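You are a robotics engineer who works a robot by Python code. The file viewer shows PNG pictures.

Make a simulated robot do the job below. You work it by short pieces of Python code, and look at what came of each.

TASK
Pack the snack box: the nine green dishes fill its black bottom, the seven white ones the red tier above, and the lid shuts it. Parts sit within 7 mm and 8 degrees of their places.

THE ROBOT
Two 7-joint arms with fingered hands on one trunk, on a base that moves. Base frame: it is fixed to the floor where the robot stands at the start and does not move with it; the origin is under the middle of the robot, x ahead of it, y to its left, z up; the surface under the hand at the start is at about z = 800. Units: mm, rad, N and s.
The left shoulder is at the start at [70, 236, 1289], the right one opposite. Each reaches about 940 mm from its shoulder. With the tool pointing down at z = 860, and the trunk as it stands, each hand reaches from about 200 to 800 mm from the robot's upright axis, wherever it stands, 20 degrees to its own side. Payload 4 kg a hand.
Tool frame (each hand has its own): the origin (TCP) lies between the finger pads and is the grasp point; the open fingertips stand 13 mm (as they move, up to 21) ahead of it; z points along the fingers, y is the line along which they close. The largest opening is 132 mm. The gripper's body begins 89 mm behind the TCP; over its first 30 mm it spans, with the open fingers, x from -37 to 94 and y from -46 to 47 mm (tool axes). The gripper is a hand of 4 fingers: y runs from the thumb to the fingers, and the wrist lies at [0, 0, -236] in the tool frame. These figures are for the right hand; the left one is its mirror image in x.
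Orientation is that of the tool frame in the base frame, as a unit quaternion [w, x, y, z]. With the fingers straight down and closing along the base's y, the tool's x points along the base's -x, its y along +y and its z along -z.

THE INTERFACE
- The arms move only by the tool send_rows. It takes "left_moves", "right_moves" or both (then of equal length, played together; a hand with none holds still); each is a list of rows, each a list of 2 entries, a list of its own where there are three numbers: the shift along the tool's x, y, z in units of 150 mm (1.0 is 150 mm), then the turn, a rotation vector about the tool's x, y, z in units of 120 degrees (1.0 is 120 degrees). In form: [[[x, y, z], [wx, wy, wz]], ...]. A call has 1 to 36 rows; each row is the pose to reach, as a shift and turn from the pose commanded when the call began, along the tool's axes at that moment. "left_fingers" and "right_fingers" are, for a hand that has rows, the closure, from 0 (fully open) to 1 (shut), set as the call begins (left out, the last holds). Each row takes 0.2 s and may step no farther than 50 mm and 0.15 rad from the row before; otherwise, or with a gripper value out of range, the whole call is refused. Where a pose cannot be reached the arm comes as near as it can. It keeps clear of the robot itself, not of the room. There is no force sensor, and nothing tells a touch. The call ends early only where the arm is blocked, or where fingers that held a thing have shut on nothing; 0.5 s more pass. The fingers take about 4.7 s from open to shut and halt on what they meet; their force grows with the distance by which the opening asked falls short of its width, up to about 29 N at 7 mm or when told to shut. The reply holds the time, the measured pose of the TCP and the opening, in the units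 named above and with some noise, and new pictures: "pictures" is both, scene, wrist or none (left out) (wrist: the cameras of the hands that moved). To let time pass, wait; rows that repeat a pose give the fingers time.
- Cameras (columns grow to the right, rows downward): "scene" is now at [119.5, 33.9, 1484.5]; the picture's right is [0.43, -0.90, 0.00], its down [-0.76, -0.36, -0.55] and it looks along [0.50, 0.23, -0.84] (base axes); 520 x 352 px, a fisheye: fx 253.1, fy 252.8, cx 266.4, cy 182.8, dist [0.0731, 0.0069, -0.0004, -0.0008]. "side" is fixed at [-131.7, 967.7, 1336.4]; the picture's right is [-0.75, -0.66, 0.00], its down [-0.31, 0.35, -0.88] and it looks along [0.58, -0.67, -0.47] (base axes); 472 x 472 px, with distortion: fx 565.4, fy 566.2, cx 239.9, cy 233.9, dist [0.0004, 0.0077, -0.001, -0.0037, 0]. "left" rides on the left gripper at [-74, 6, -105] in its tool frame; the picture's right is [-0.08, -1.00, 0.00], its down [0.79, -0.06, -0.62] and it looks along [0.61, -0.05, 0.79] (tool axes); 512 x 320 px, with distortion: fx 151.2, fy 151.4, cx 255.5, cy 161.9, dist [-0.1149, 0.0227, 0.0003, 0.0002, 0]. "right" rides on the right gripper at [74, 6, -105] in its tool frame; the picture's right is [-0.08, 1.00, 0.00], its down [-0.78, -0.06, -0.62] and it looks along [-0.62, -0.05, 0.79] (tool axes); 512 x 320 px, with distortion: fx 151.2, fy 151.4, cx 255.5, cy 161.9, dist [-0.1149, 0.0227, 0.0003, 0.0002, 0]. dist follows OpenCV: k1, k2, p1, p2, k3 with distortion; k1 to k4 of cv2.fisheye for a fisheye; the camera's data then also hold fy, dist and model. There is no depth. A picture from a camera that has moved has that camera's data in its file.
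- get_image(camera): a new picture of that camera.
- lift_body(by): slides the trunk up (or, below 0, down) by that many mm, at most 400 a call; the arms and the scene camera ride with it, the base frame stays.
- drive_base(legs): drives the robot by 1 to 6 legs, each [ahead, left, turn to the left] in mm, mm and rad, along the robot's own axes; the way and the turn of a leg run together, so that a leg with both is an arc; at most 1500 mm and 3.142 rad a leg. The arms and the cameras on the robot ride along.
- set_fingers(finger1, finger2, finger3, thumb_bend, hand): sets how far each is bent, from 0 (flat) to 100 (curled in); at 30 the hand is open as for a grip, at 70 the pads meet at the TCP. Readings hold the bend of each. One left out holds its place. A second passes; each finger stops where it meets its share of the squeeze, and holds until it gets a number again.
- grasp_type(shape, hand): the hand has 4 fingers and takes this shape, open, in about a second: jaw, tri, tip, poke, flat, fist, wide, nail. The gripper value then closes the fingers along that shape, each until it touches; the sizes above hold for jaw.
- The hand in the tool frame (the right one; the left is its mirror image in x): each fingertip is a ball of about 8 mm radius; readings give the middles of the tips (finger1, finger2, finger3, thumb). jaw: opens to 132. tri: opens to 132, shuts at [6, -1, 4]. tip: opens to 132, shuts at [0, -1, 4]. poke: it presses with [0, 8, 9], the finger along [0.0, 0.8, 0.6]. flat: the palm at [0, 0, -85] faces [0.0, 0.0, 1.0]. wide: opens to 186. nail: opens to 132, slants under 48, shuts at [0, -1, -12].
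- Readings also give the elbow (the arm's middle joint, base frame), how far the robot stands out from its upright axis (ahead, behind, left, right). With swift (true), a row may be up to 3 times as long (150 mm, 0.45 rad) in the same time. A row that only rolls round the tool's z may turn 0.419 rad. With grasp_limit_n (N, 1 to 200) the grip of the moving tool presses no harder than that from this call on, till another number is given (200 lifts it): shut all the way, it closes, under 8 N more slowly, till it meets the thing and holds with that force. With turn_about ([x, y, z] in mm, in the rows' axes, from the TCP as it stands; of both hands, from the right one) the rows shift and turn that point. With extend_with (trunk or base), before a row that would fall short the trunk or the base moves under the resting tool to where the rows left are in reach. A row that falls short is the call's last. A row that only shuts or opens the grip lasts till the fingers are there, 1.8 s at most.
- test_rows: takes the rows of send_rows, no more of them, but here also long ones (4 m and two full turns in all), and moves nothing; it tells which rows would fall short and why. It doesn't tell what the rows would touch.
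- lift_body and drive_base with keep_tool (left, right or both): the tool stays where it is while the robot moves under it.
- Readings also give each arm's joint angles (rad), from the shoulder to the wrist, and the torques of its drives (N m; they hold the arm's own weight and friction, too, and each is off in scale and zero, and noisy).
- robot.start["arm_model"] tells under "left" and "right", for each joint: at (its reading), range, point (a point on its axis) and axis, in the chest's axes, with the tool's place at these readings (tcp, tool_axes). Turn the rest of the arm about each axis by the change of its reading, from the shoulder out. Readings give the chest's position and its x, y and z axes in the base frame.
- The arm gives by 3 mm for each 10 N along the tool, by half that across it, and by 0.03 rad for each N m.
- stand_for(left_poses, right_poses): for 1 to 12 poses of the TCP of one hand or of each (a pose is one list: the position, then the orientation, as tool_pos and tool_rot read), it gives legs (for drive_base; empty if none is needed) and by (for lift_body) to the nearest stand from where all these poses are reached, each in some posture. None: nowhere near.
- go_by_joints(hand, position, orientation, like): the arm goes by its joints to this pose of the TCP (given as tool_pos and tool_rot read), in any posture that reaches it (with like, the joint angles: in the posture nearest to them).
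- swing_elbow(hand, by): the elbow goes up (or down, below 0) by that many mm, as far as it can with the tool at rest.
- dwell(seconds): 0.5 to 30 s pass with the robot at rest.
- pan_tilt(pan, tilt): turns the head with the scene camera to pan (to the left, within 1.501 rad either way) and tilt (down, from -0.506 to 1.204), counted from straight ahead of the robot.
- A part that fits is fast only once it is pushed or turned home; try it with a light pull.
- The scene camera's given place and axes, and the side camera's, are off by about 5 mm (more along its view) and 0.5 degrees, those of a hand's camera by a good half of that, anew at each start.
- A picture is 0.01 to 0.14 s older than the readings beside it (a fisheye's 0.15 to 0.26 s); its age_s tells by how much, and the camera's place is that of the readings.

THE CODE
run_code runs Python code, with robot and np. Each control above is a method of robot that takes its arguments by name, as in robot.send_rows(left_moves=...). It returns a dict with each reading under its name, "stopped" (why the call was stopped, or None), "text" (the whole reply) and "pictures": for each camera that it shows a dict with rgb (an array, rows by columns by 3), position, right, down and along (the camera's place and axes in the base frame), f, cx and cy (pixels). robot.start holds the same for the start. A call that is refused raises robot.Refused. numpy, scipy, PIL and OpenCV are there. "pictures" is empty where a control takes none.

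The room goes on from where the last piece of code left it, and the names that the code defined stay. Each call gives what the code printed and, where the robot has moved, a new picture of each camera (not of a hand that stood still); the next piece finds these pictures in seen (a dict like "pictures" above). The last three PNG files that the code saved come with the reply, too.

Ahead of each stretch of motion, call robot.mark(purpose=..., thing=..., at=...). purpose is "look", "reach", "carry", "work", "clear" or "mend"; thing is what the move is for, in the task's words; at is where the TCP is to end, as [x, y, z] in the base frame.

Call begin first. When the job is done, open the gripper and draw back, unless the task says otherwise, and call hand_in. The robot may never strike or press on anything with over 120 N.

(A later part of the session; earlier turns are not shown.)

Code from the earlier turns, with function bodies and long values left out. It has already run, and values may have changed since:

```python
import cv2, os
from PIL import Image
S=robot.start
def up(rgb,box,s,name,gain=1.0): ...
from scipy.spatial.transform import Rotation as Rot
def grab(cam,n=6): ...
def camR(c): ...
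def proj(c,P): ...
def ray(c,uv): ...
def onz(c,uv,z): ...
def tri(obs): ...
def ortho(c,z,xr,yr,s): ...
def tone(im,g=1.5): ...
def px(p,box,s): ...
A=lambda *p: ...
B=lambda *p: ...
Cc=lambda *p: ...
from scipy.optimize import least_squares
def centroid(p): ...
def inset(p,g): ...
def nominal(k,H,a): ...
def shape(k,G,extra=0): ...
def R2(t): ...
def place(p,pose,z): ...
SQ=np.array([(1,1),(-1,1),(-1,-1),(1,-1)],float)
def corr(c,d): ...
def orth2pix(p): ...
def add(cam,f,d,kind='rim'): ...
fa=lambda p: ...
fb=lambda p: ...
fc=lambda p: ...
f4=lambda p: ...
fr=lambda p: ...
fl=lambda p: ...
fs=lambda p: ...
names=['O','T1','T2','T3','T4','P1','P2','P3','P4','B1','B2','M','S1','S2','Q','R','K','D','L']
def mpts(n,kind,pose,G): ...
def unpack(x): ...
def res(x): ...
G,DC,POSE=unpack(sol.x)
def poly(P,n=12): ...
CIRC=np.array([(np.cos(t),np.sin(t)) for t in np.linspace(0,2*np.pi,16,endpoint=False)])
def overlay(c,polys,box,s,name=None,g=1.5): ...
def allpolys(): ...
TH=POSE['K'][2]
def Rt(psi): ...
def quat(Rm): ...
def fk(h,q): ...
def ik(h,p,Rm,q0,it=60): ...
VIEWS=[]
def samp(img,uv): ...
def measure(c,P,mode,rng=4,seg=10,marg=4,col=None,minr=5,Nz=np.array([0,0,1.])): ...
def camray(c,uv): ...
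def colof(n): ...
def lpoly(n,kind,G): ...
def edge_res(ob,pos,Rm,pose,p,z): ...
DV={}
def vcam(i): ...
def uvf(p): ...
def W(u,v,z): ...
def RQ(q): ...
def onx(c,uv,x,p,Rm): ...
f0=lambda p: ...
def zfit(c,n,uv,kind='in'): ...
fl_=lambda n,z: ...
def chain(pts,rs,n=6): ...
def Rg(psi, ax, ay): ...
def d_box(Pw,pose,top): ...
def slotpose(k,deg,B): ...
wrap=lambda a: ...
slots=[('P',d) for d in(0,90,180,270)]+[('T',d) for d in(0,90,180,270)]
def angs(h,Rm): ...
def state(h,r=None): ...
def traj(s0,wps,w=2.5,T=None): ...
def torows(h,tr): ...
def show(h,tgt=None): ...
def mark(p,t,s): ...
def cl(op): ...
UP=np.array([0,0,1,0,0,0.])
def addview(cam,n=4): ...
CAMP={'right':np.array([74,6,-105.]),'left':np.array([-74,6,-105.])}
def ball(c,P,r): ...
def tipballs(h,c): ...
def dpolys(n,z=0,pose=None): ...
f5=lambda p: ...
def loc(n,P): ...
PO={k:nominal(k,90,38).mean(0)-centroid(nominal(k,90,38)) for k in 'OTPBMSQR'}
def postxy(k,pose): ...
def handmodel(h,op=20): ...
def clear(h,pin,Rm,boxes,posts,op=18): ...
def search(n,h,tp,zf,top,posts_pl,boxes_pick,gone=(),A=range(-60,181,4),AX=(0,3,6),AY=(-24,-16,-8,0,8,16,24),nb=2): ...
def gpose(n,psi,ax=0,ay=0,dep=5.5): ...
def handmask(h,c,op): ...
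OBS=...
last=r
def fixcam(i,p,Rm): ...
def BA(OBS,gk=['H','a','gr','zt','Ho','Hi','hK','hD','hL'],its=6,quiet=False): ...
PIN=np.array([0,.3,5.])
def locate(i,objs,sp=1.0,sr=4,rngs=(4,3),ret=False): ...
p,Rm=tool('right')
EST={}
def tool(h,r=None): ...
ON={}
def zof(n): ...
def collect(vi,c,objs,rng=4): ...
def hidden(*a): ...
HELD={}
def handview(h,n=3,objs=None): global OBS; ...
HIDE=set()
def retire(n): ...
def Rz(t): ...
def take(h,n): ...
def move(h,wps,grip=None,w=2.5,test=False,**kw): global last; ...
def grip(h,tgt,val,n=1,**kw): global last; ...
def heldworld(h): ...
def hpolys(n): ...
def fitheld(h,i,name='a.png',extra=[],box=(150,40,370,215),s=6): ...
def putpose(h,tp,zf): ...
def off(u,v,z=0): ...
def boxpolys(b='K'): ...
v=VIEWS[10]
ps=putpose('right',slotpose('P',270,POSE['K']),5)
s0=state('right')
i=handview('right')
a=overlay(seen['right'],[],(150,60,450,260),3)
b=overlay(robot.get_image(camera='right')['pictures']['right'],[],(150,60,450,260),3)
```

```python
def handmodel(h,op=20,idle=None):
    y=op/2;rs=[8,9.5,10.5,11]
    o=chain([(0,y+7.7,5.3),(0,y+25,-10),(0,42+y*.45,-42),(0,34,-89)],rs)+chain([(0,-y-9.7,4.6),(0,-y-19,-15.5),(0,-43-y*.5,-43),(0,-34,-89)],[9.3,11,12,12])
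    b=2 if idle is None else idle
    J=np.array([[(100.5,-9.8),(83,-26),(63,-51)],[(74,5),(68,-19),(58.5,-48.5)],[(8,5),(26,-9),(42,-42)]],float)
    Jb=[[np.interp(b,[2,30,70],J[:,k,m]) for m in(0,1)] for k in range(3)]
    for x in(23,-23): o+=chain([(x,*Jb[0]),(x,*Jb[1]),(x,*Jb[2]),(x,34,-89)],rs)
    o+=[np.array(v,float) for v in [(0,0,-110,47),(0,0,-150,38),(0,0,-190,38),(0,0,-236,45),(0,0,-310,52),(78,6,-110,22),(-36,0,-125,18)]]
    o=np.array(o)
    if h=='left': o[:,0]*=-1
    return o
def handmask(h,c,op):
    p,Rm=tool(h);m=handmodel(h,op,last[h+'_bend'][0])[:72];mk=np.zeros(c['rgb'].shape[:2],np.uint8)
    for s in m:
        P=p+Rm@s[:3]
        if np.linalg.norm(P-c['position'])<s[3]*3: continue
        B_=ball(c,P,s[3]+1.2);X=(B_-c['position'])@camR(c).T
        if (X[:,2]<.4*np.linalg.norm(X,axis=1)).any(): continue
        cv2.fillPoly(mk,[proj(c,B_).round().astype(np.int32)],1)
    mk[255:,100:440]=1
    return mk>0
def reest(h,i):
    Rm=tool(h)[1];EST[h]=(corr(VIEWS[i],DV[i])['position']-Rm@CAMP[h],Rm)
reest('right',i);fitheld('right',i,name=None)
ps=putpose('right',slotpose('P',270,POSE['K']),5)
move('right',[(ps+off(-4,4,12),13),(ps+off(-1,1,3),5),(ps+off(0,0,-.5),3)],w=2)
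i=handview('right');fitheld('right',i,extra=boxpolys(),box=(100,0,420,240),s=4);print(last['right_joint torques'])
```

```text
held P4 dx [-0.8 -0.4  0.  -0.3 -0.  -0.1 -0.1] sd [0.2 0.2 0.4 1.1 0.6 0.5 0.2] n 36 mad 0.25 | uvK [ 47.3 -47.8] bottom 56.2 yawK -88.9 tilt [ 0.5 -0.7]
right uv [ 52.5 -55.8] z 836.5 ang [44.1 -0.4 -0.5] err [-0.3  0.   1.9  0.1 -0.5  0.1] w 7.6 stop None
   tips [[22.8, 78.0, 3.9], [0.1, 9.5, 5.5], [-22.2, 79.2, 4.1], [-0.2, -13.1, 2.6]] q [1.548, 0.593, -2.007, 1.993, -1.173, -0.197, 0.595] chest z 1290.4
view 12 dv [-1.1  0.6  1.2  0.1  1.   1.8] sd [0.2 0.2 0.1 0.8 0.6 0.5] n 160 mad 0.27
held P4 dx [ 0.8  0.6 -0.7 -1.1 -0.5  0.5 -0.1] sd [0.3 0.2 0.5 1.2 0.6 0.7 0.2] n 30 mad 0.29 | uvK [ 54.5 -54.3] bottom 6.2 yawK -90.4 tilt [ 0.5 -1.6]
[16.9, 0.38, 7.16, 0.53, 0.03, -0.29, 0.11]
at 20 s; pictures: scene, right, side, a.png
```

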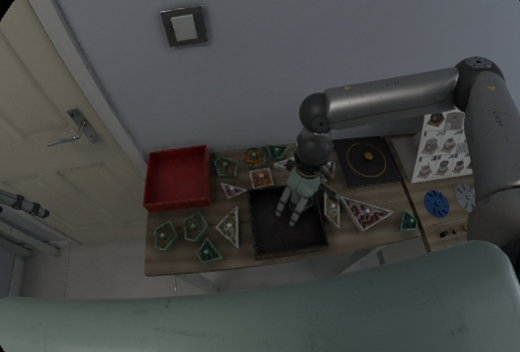

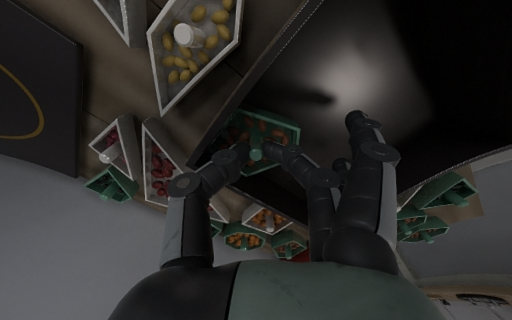

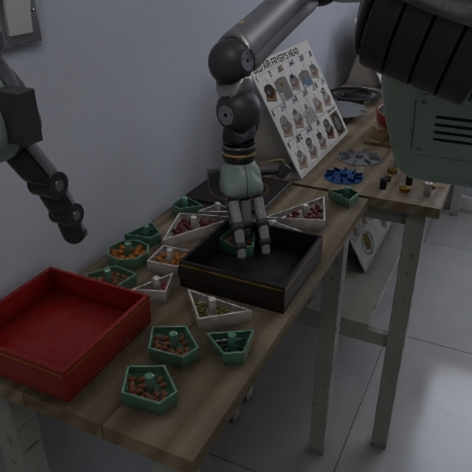

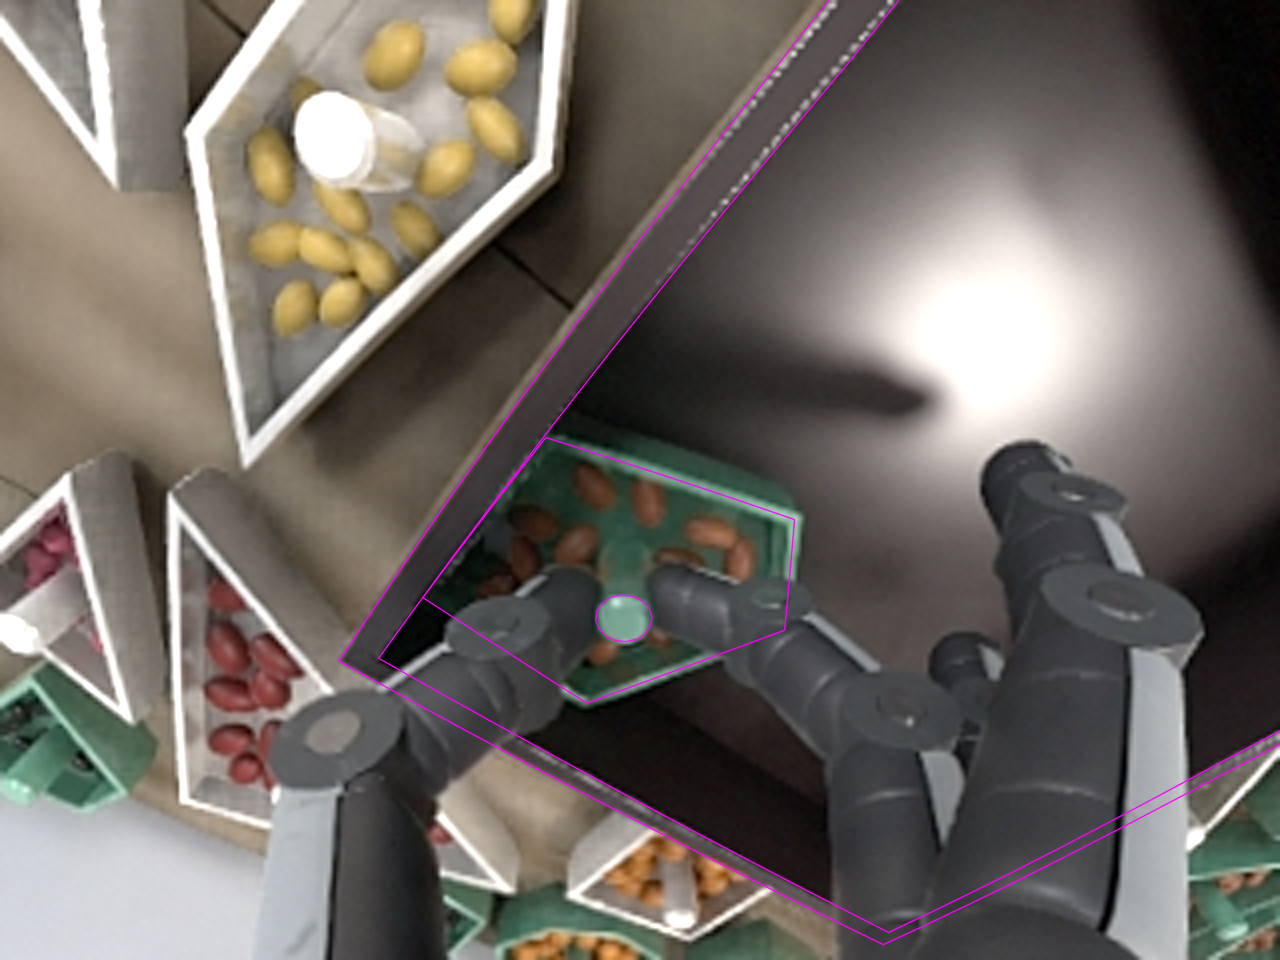

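```python
s0=state('right');mark('clear','green dish',s0+UP*45)
grip('right',None,cl(19),n=2);print(last['right_bend'],last['clock'])
def drop(h,on):
    n=HELD[h][0];Pw,Rw=heldworld(h);t=np.arctan2(Rw[1,0],Rw[0,0]);POSE[n]=np.r_[Pw[:2]-R2(t)@PO[n[0]],t];ON[n]=on;del HELD[h]
G['fK']=6.
drop('right','fK');POSE['P4']=slotpose('P',270,POSE['K'])
i=handview('right')
GK=['H','a','gr','zt','Ho','Hi','hK','hD','hL','fK']
sd=BA(OBS,gk=GK,its=4)
def rel(n,b='K'): return ((postxy(n[0],POSE[n])-POSE[b][:2])@R2(POSE[b][2])).round(1),round(wrap(np.degrees(POSE[n][2]-POSE[b][2])),1)
print(rel('P4'))
overlay(vcam(i),dpolys('P4',G['fK'])+boxpolys(),(100,0,420,240),4,'a.png',2.2)
```

```text
right uv [ 53.6 -54.6] z 836.0 ang [44.1 -0.4 -0.5] err None w 19.3 stop None
   tips [[23.3, 99.4, -9.3], [-0.5, 16.8, 4.4], [-23.2, 99.4, -8.6], [-0.3, -18.5, 2.4]] q [1.546, 0.593, -2.009, 1.991, -1.171, -0.199, 0.595] chest z 1290.3
[4.0, 65.0, 4.0, 64.0] 22.1
view 13 dv [-0.7 -0.2  1.4  0.3  2.2 -0.6] sd [0.1 0.2 0.1 0.8 0.6 0.5] n 170 mad 0.31
n 2725 mad 0.36 H=90.13(0.31) a=38.03(0.16) gr=2.56(0.10) zt=801.87(1.27) Ho=95.99(0.12) Hi=90.09(0.10) hK=49.12(0.17) hD=52.83(0.20) hL=9.14(0.29) fK=6.75(0.86)
scene [ 3.1 -1.6  5.2  0.1 -1.5 -5.8] [1.2 1.3 1.4 1.7 1.6 1.3]
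side [-0.5 -1.1  0.5 -0.4  5.5 -0.1] [1.1 1.3 1.3 1.6 1.7 1.6]
left [-1.6  2.1  0.7 -2.9 -1.2  2.8] [0.7 1.1 1.3 2.3 1.4 1.4]
right [-1.4  1.4  2.8 -1.9  0.9 -0.8] [0.4 0.8 1.1 1.  0.9 0.9]
(array([ 53.9, -53.6]), np.float64(-90.9))
at 22 s; pictures: scene, right, side, a.png
```

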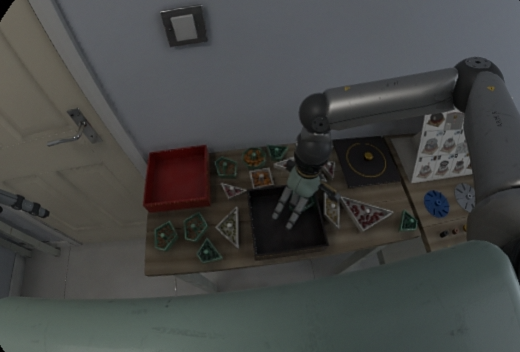

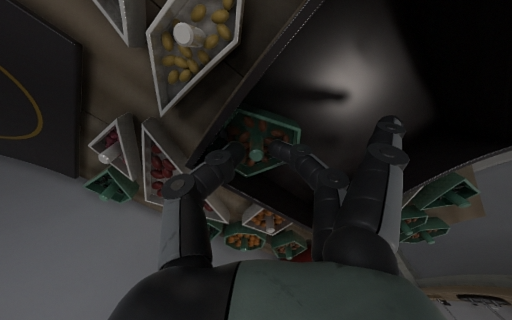

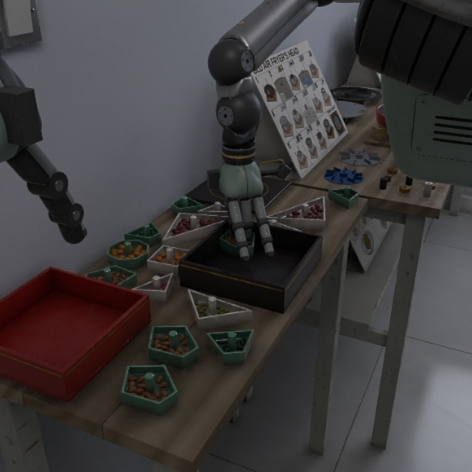

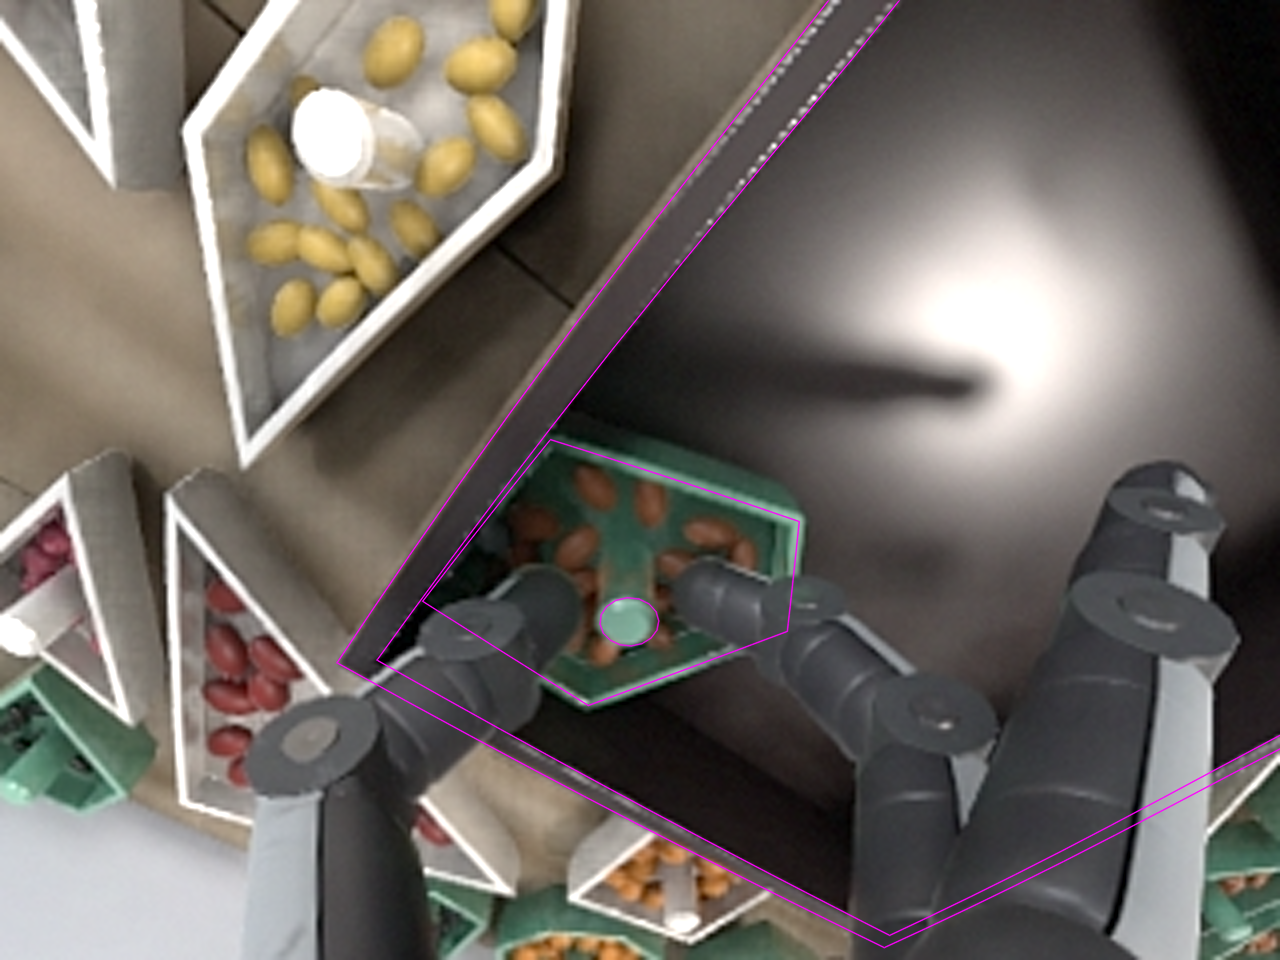

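```python
a=overlay(vcam(8),[],(155,0,215,55),10);b=overlay(vcam(0),[],(145,0,205,55),10)
Image.fromarray(np.hstack([a,b])).save('a.png')
P,e=tri([(vcam(1),px((335,323),(0,0),8)),(vcam(0),px((388,254),(145,0),8))]);print(uvf(P),e)
for n in names: print(n,uvf(postxy(n[0],POSE[n]) if n not in 'KDL' else POSE[n]).round(1),round(wrap(np.degrees(POSE[n][2]-TH)),1))
print('table back',uvf(onz(vcam(1),fb((600,475)),G['zt'])[0]))
overlay(vcam(8),[],(20,0,200,200),6,'b.png',2)
```

```text
[279.06922141 140.02800829] [array([0. , 0.1]), array([-0., -0.])]
O [226.6  59.1] 75.3
T1 [-64.  219.5] -58.3
T2 [235.4 -15.5] -15.2
T3 [ 235.3 -162.2] -113.5
T4 [ -68.2 -369.8] 57.2
P1 [ -4.9 340.7] -63.6
P2 [ 12.9 252.5] -63.6
P3 [203.3 151.5] 170.3
P4 [ 53.5 -55.4] -91.3
B1 [171.1 -88.2] 150.5
B2 [ -13.9 -239.4] -26.6
M [  2.9 152. ] 40.3
S1 [114.9 137.1] -25.4
S2 [ 158.  -167.8] 112.4
Q [144.7  45.7] -130.4
R [  18.7 -141.2] 165.6
K [-0.1 -1.5] -0.4
D [178.3 301.9] -0.3
L [ 174.4 -312.9] -0.6
table back [ 275.65768068 -105.25294038]
at 22 s; pictures: a.png, b.png
```

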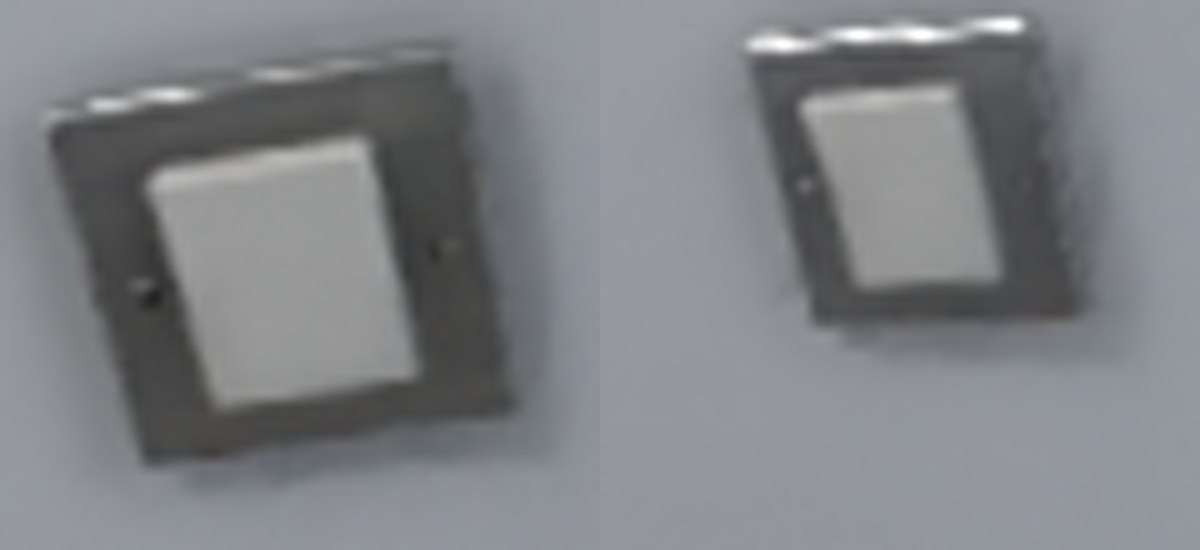

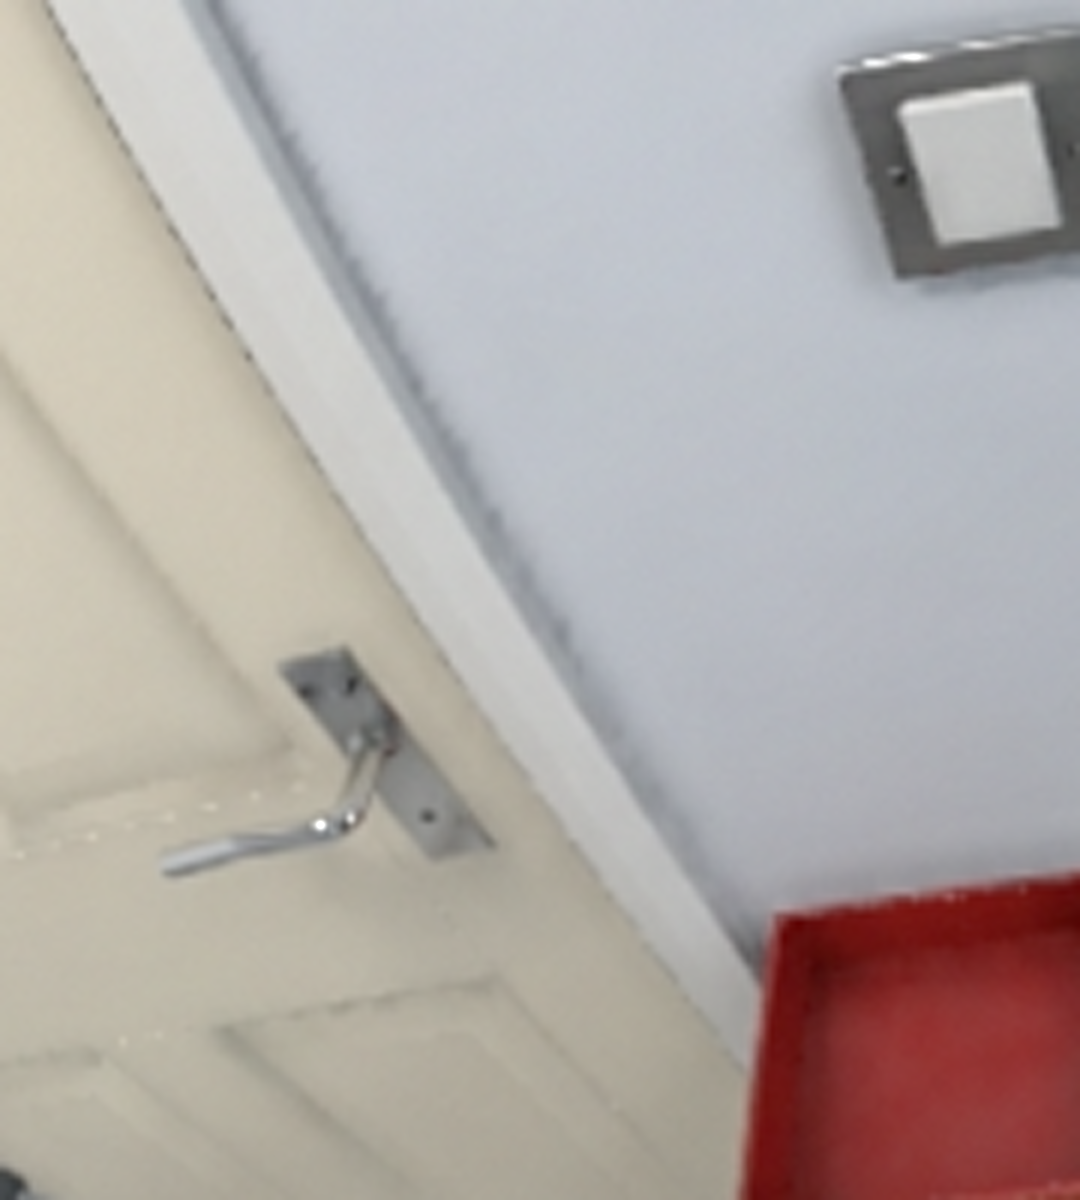

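```python
WALL=284
def plposts(ex): return [np.r_[postxy(k,slotpose(k,e,POSE['K'])),G['zt']+41.5] for k,e in slots if (k,e)!=ex]
bp=[(POSE['K'],G['zt']+49),(POSE['D'],G['zt']+53)]
print(search('T3','right',slotpose('T',270,POSE['K']),6.5,49,plposts(('T',270)),bp,A=range(30,70,2),AX=range(0,13,2),AY=range(8,36,3),nb=6))
print(search('T2','right',slotpose('T',0,POSE['K']),6.5,49,plposts(('T',0)),bp,A=range(-40,40,2),AX=range(0,10,2),AY=range(4,26,3),nb=6))
print(search('T4','right',slotpose('T',90,POSE['K']),6.5,49,plposts(('T',90)),bp,A=range(30,100,2),AX=range(0,10,2),AY=range(-12,26,4),nb=4,gone=['P4']))
for d in(90,180): print(search('P3','left',slotpose('P',d,POSE['K']),6.5,49,plposts(('P',d)),bp,A=range(30,150,2),AX=range(0,10,2),AY=range(-20,12,4),nb=4))
```

```text
[(-2.1, 42.0, 65.0, 6.0, 11.0, 1.4, -0.3), (-2.5, 40.0, 63.0, 6.0, 8.0, 0.1, -0.2), (-2.6, 38.0, 61.0, 6.0, 8.0, 0.8, -1.0), (-2.7, 44.0, 67.0, 6.0, 14.0, 1.6, -0.7), (-2.9, 40.0, 63.0, 6.0, 11.0, 3.1, -1.1), (-3.0, 46.0, 69.0, 6.0, 14.0, 0.0, -0.4)]
[(4.2, 10.0, 25.0, 6.0, 10.0, 9.4, 5.9), (4.0, 12.0, 27.0, 6.0, 13.0, 15.9, 5.8), (4.0, 8.0, 23.0, 8.0, 10.0, 9.2, 6.4), (3.9, 10.0, 25.0, 8.0, 13.0, 15.6, 6.3), (3.9, 8.0, 23.0, 8.0, 13.0, 16.2, 6.1), (3.8, 12.0, 27.0, 6.0, 16.0, 17.2, 5.7)]
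[(4.5, 44.0, 76.0, 8.0, 0.0, 27.4, 7.3), (4.5, 42.0, 74.0, 8.0, 0.0, 27.4, 7.3), (4.5, 40.0, 72.0, 8.0, 0.0, 27.4, 7.3), (4.5, 38.0, 70.0, 8.0, 0.0, 27.4, 7.2)]
[(2.8, 50.0, 131.0, 8.0, -8.0, 8.6, 5.3), (2.7, 52.0, 133.0, 8.0, -8.0, 9.7, 5.1), (2.6, 52.0, 133.0, 6.0, -4.0, 10.1, 4.5), (2.4, 54.0, 135.0, 6.0, -4.0, 8.8, 4.3)]
[(3.4, 50.0, 41.0, 8.0, -8.0, 8.6, 5.3), (3.3, 52.0, 43.0, 8.0, -8.0, 9.7, 5.1), (3.2, 52.0, 43.0, 6.0, -4.0, 10.1, 4.5), (3.0, 54.0, 45.0, 6.0, -4.0, 8.8, 4.3)]
at 22 s; pictures: none, as the robot has not moved
```

```python
reest('right',i);s0=state('right');gs=gpose('T2',10,7,12,dep=6)
mark('reach','green dish',gs)
move('right',[(s0+UP*42,14),(gs+off(-40,0,55),28),(gs+off(-3,0,20),14)],grip=cl(23))
def approach(h,n,box=(150,40,370,215)):
    i=handview(h);BA(OBS,gk=GK,its=3,quiet=True);reest(h,i);c=vcam(i);p,Rm=tool(h)
    print('post top in tool',((np.r_[postxy(n[0],POSE[n]),zof(n)+35]-p)@Rm).round(1),'yaw',round(wrap(np.degrees(POSE[n][2]-TH)),1),'zt',round(G['zt'],1),DC[h].round(1))
    overlay(c,dpolys(n,zof(n)-G['zt']),box,6,'a.png',2.2);return i
i=approach('right','T2')
j=addview('scene');OBS+=locate(j,names,1.2,2);overlay(vcam(j),dpolys('P4',G['fK'])+boxpolys(),(220,110,350,270),7,'b.png',2.5)
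```

```text
right uv [230.9 -14.8] z 850.6 ang [10.2  7.3 12.1] err [-1.6  0.3 -0.3  0.2  0.3  0.1] w 23.1 stop None
   tips [[23.3, 103.4, -12.3], [0.7, 19.4, 4.6], [-23.2, 103.2, -11.8], [-0.3, -21.2, 2.5]] q [1.494, 0.518, -1.871, 1.525, -0.991, -0.122, 0.824] chest z 1290.4
view 14 dv [-0.1  0.8  0.5 -0.7  2.5 -0.9] sd [0.2 0.2 0.1 1.2 0.7 0.6] n 109 mad 0.35
post top in tool [-0.6 -1.9 19.5] yaw -15.3 zt 800.9 [-1.1  0.9  3.7 -1.8  1.8 -1.1]
view 15 dv [ 0.4 -0.4  0.2 -0.4 -0.1  0.4] sd [0.7 0.7 0.3 1.  0.9 0.4] n 431 mad 0.33
at 26 s; pictures: scene, right, side, a.png, b.png
```

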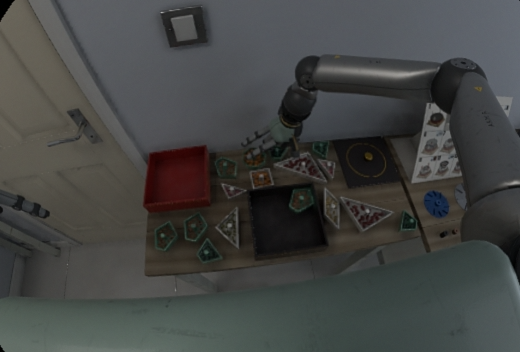

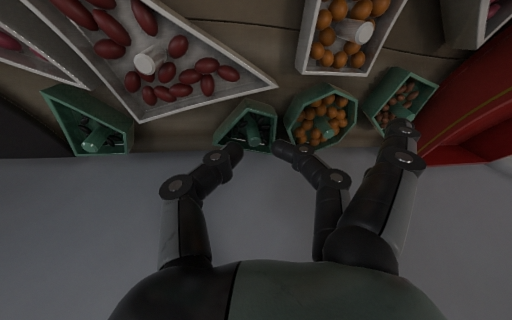

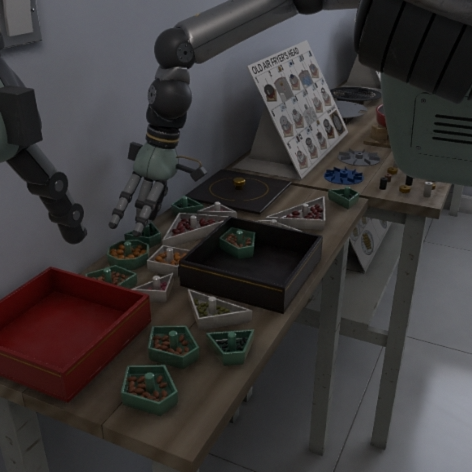

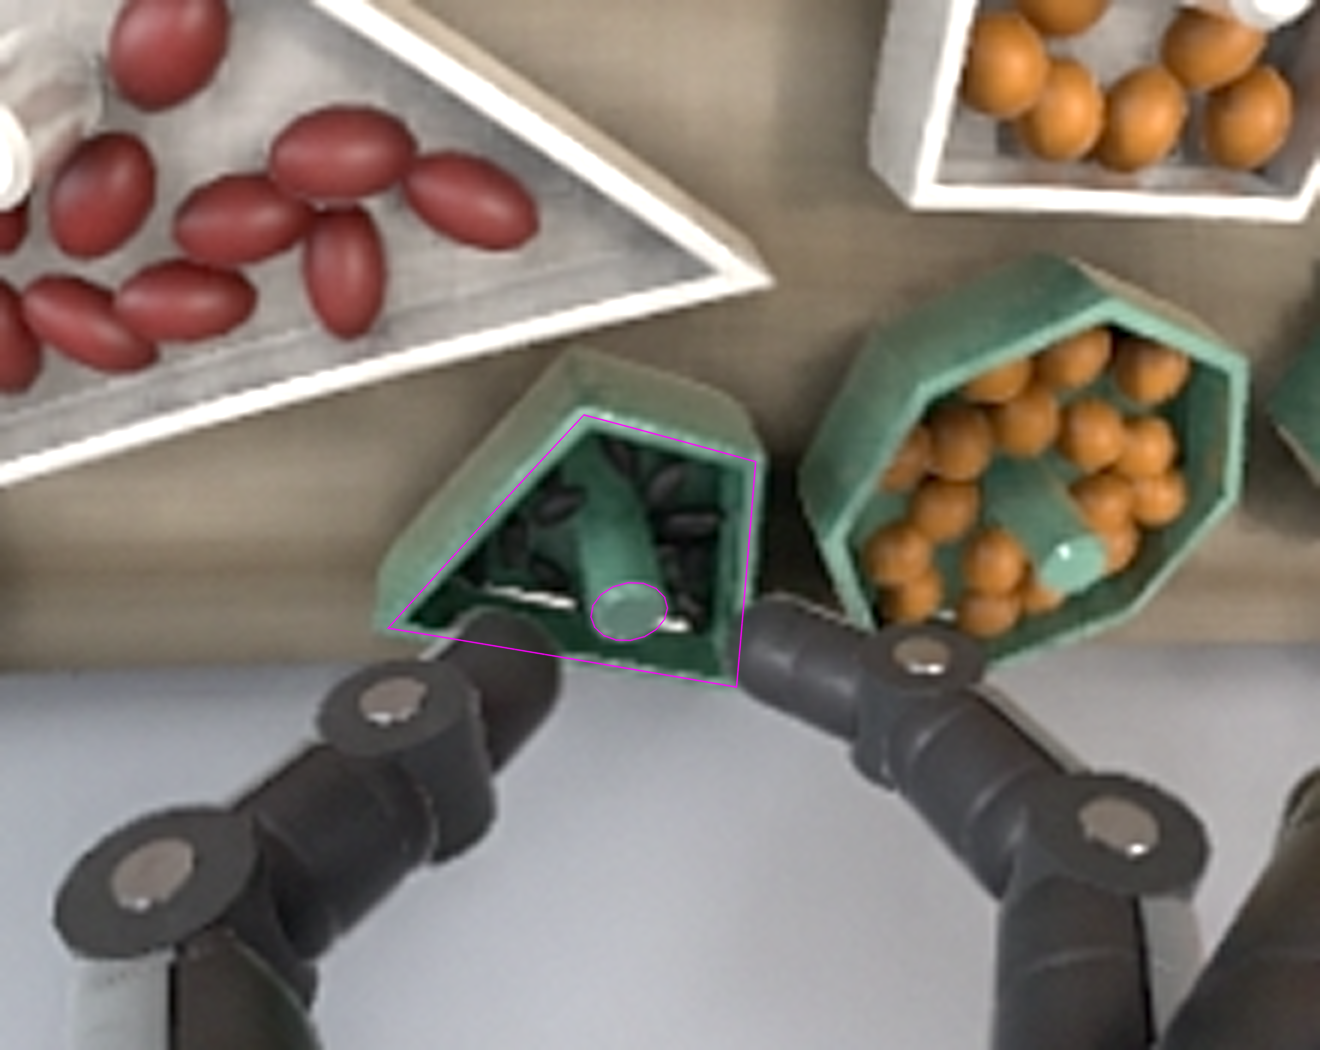

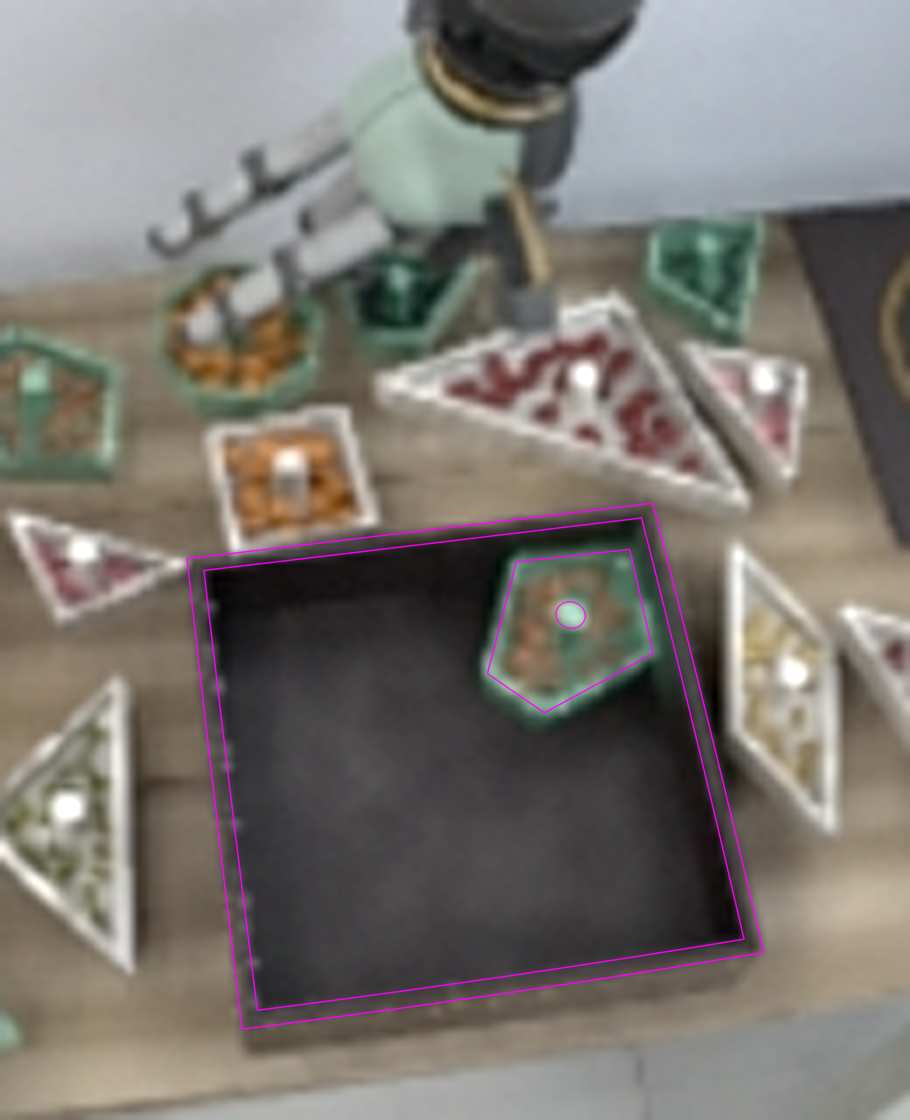

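```python
def tipcheck(h,uv):
    v=dict(VIEWS[0+(3 if h=='right' else 2)]);p,Rm=tool(h,S);c=corr(v,DC[h]);return onx(c,uv,0,p,Rm).round(1)
print(tipcheck('right',[px((846,688),(195,80),10),px((957,748),(195,80),11),px((788,650),(150,40),6)]))
gs=gpose('T2',10,7,12,dep=6.5)
move('right',[(gs,8)],w=2)
grip('right',None,1,n=1,grasp_limit_n=12);print(last['right_bend'],last['clock'])
last=robot.set_fingers(finger1=0,finger3=0,hand='right');show('right');print(last['right_bend'],last['clock'])
i=handview('right',objs=['B1','Q','O','P3','T3','S2']);take('right','T2');fitheld('right',i)
```

```text
[[ 0.  19.5  3.5]
 [ 0.  21.7  4.5]
 [ 0.  21.1  4. ]]
right uv [235.6 -14.7] z 829.4 ang [10.   6.7 11.8] err [ 0.4  0.4 -0.1 -0.  -0.3 -0.2] w 23.2 stop None
   tips [[23.3, 103.4, -12.3], [0.7, 18.0, 4.5], [-23.2, 103.2, -11.8], [-0.4, -19.4, 3.3]] q [1.459, 0.494, -1.883, 1.475, -0.969, -0.131, 0.798] chest z 1290.5
right uv [235.1 -16.5] z 829.1 ang [10.   6.7 11.8] err None w 9.0 stop None
   tips [[23.4, 94.4, -5.0], [-0.1, 11.3, 4.4], [-23.3, 93.7, -4.8], [0.4, -13.4, 2.8]] q [1.459, 0.494, -1.883, 1.475, -0.967, -0.131, 0.798] chest z 1290.4
[10.0, 68.0, 10.0, 67.0] 28.3
right uv [235.1 -16.6] z 829.2 ang [10.   6.7 11.8] err None w 103.1 stop None
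   tips [[23.1, 102.2, -12.0], [-0.1, 11.3, 4.4], [-23.4, 104.0, -13.7], [0.4, -13.4, 2.8]] q [1.459, 0.494, -1.883, 1.475, -0.967, -0.131, 0.798] chest z 1290.4
[2.0, 68.0, 0.0, 67.0] 29.3
view 16 dv [ 0.2 -0.3 -0.  -0.4  1.5  0.1] sd [0.1 0.1 0.1 1.3 0.6 0.6] n 81 mad 0.28
pinch point in tool [-0.9  1.2  4.3]
held T2 dx [ 0.3  0.   0.1 -2.5  1.2 -0.5  0.2] sd [0.3 0.1 0.5 1.1 0.5 0.7 0.2] n 33 mad 0.32 | uvK [235.2 -12.3] bottom -0.2 yawK -13.8 tilt [ 1.4 -2.1]
at 29 s; pictures: scene, right, side, a.png
```

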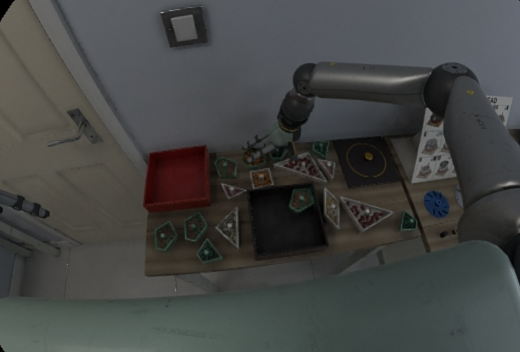

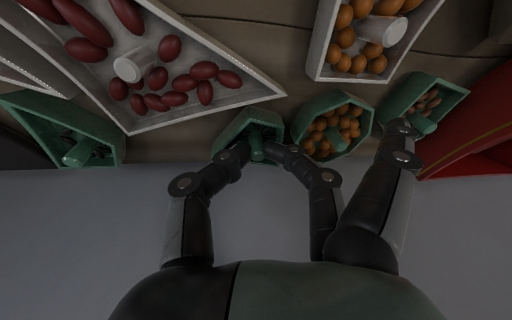

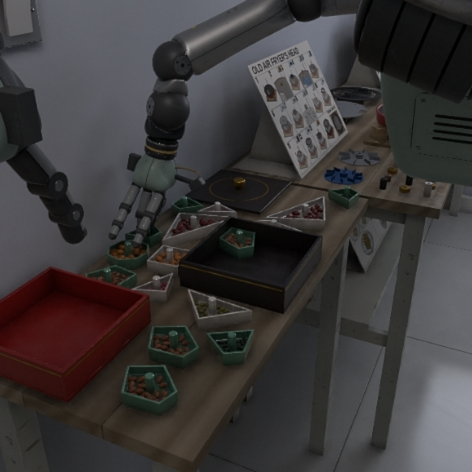

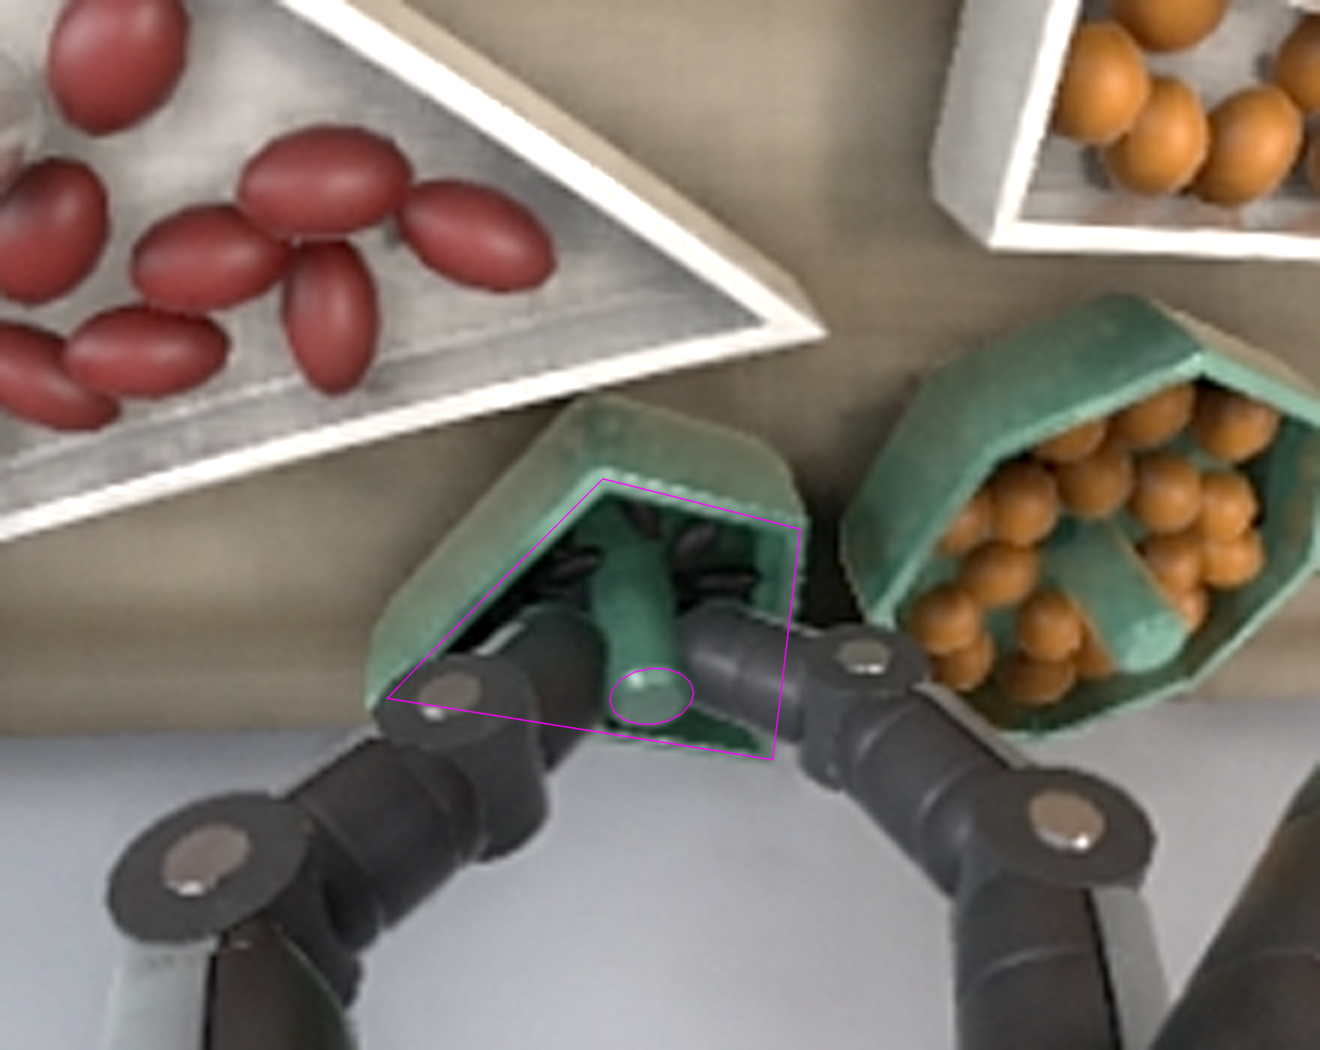

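```python
print(last['right_shape'])
_hm=handmask
def opening(h): t=last[h+'_fingertips'];return t[1][1]-t[3][1]-16
def handmask(h,c,op): return _hm(h,c,max(opening(h),11))
ps=putpose('right',slotpose('T',0,POSE['K']),G['fK']);s0=state('right');print(ps)
mark('carry','green dish',ps)
move('right',[(s0+off(-1,0,26),10)],w=2)
i=handview('right');fitheld('right',i);print(last['right_bend'])
```

```text
fingers
[482.02962899 307.76323474 835.86613323  23.80319798   6.6502471
  11.77993373]
right uv [234.3 -15.2] z 855.8 ang [10.   6.8 11.8] err [0.5 0.9 0.9 0.  0.1 0. ] w 103.4 stop None
   tips [[23.1, 102.2, -12.0], [-0.1, 11.3, 4.4], [-23.4, 104.0, -13.7], [0.4, -13.4, 2.8]] q [1.497, 0.513, -1.857, 1.518, -1.018, -0.12, 0.826] chest z 1290.4
view 17 dv [ 0.2 -0.2 -0.3 -0.6  0.1 -0.2] sd [0.2 0.2 0.1 1.2 0.7 0.6] n 101 mad 0.3
held T2 dx [ 0.3 -0.4 -0.  -0.4  0.5  1.9  0.1] sd [0.4 0.3 0.6 1.6 0.8 1.5 0.2] n 25 mad 0.28 | uvK [234.6 -12.5] bottom 26.5 yawK -15.5 tilt [ 2.1 -3. ]
[1.0, 68.0, 0.0, 67.0]
at 31 s; pictures: scene, right, side, a.png
```

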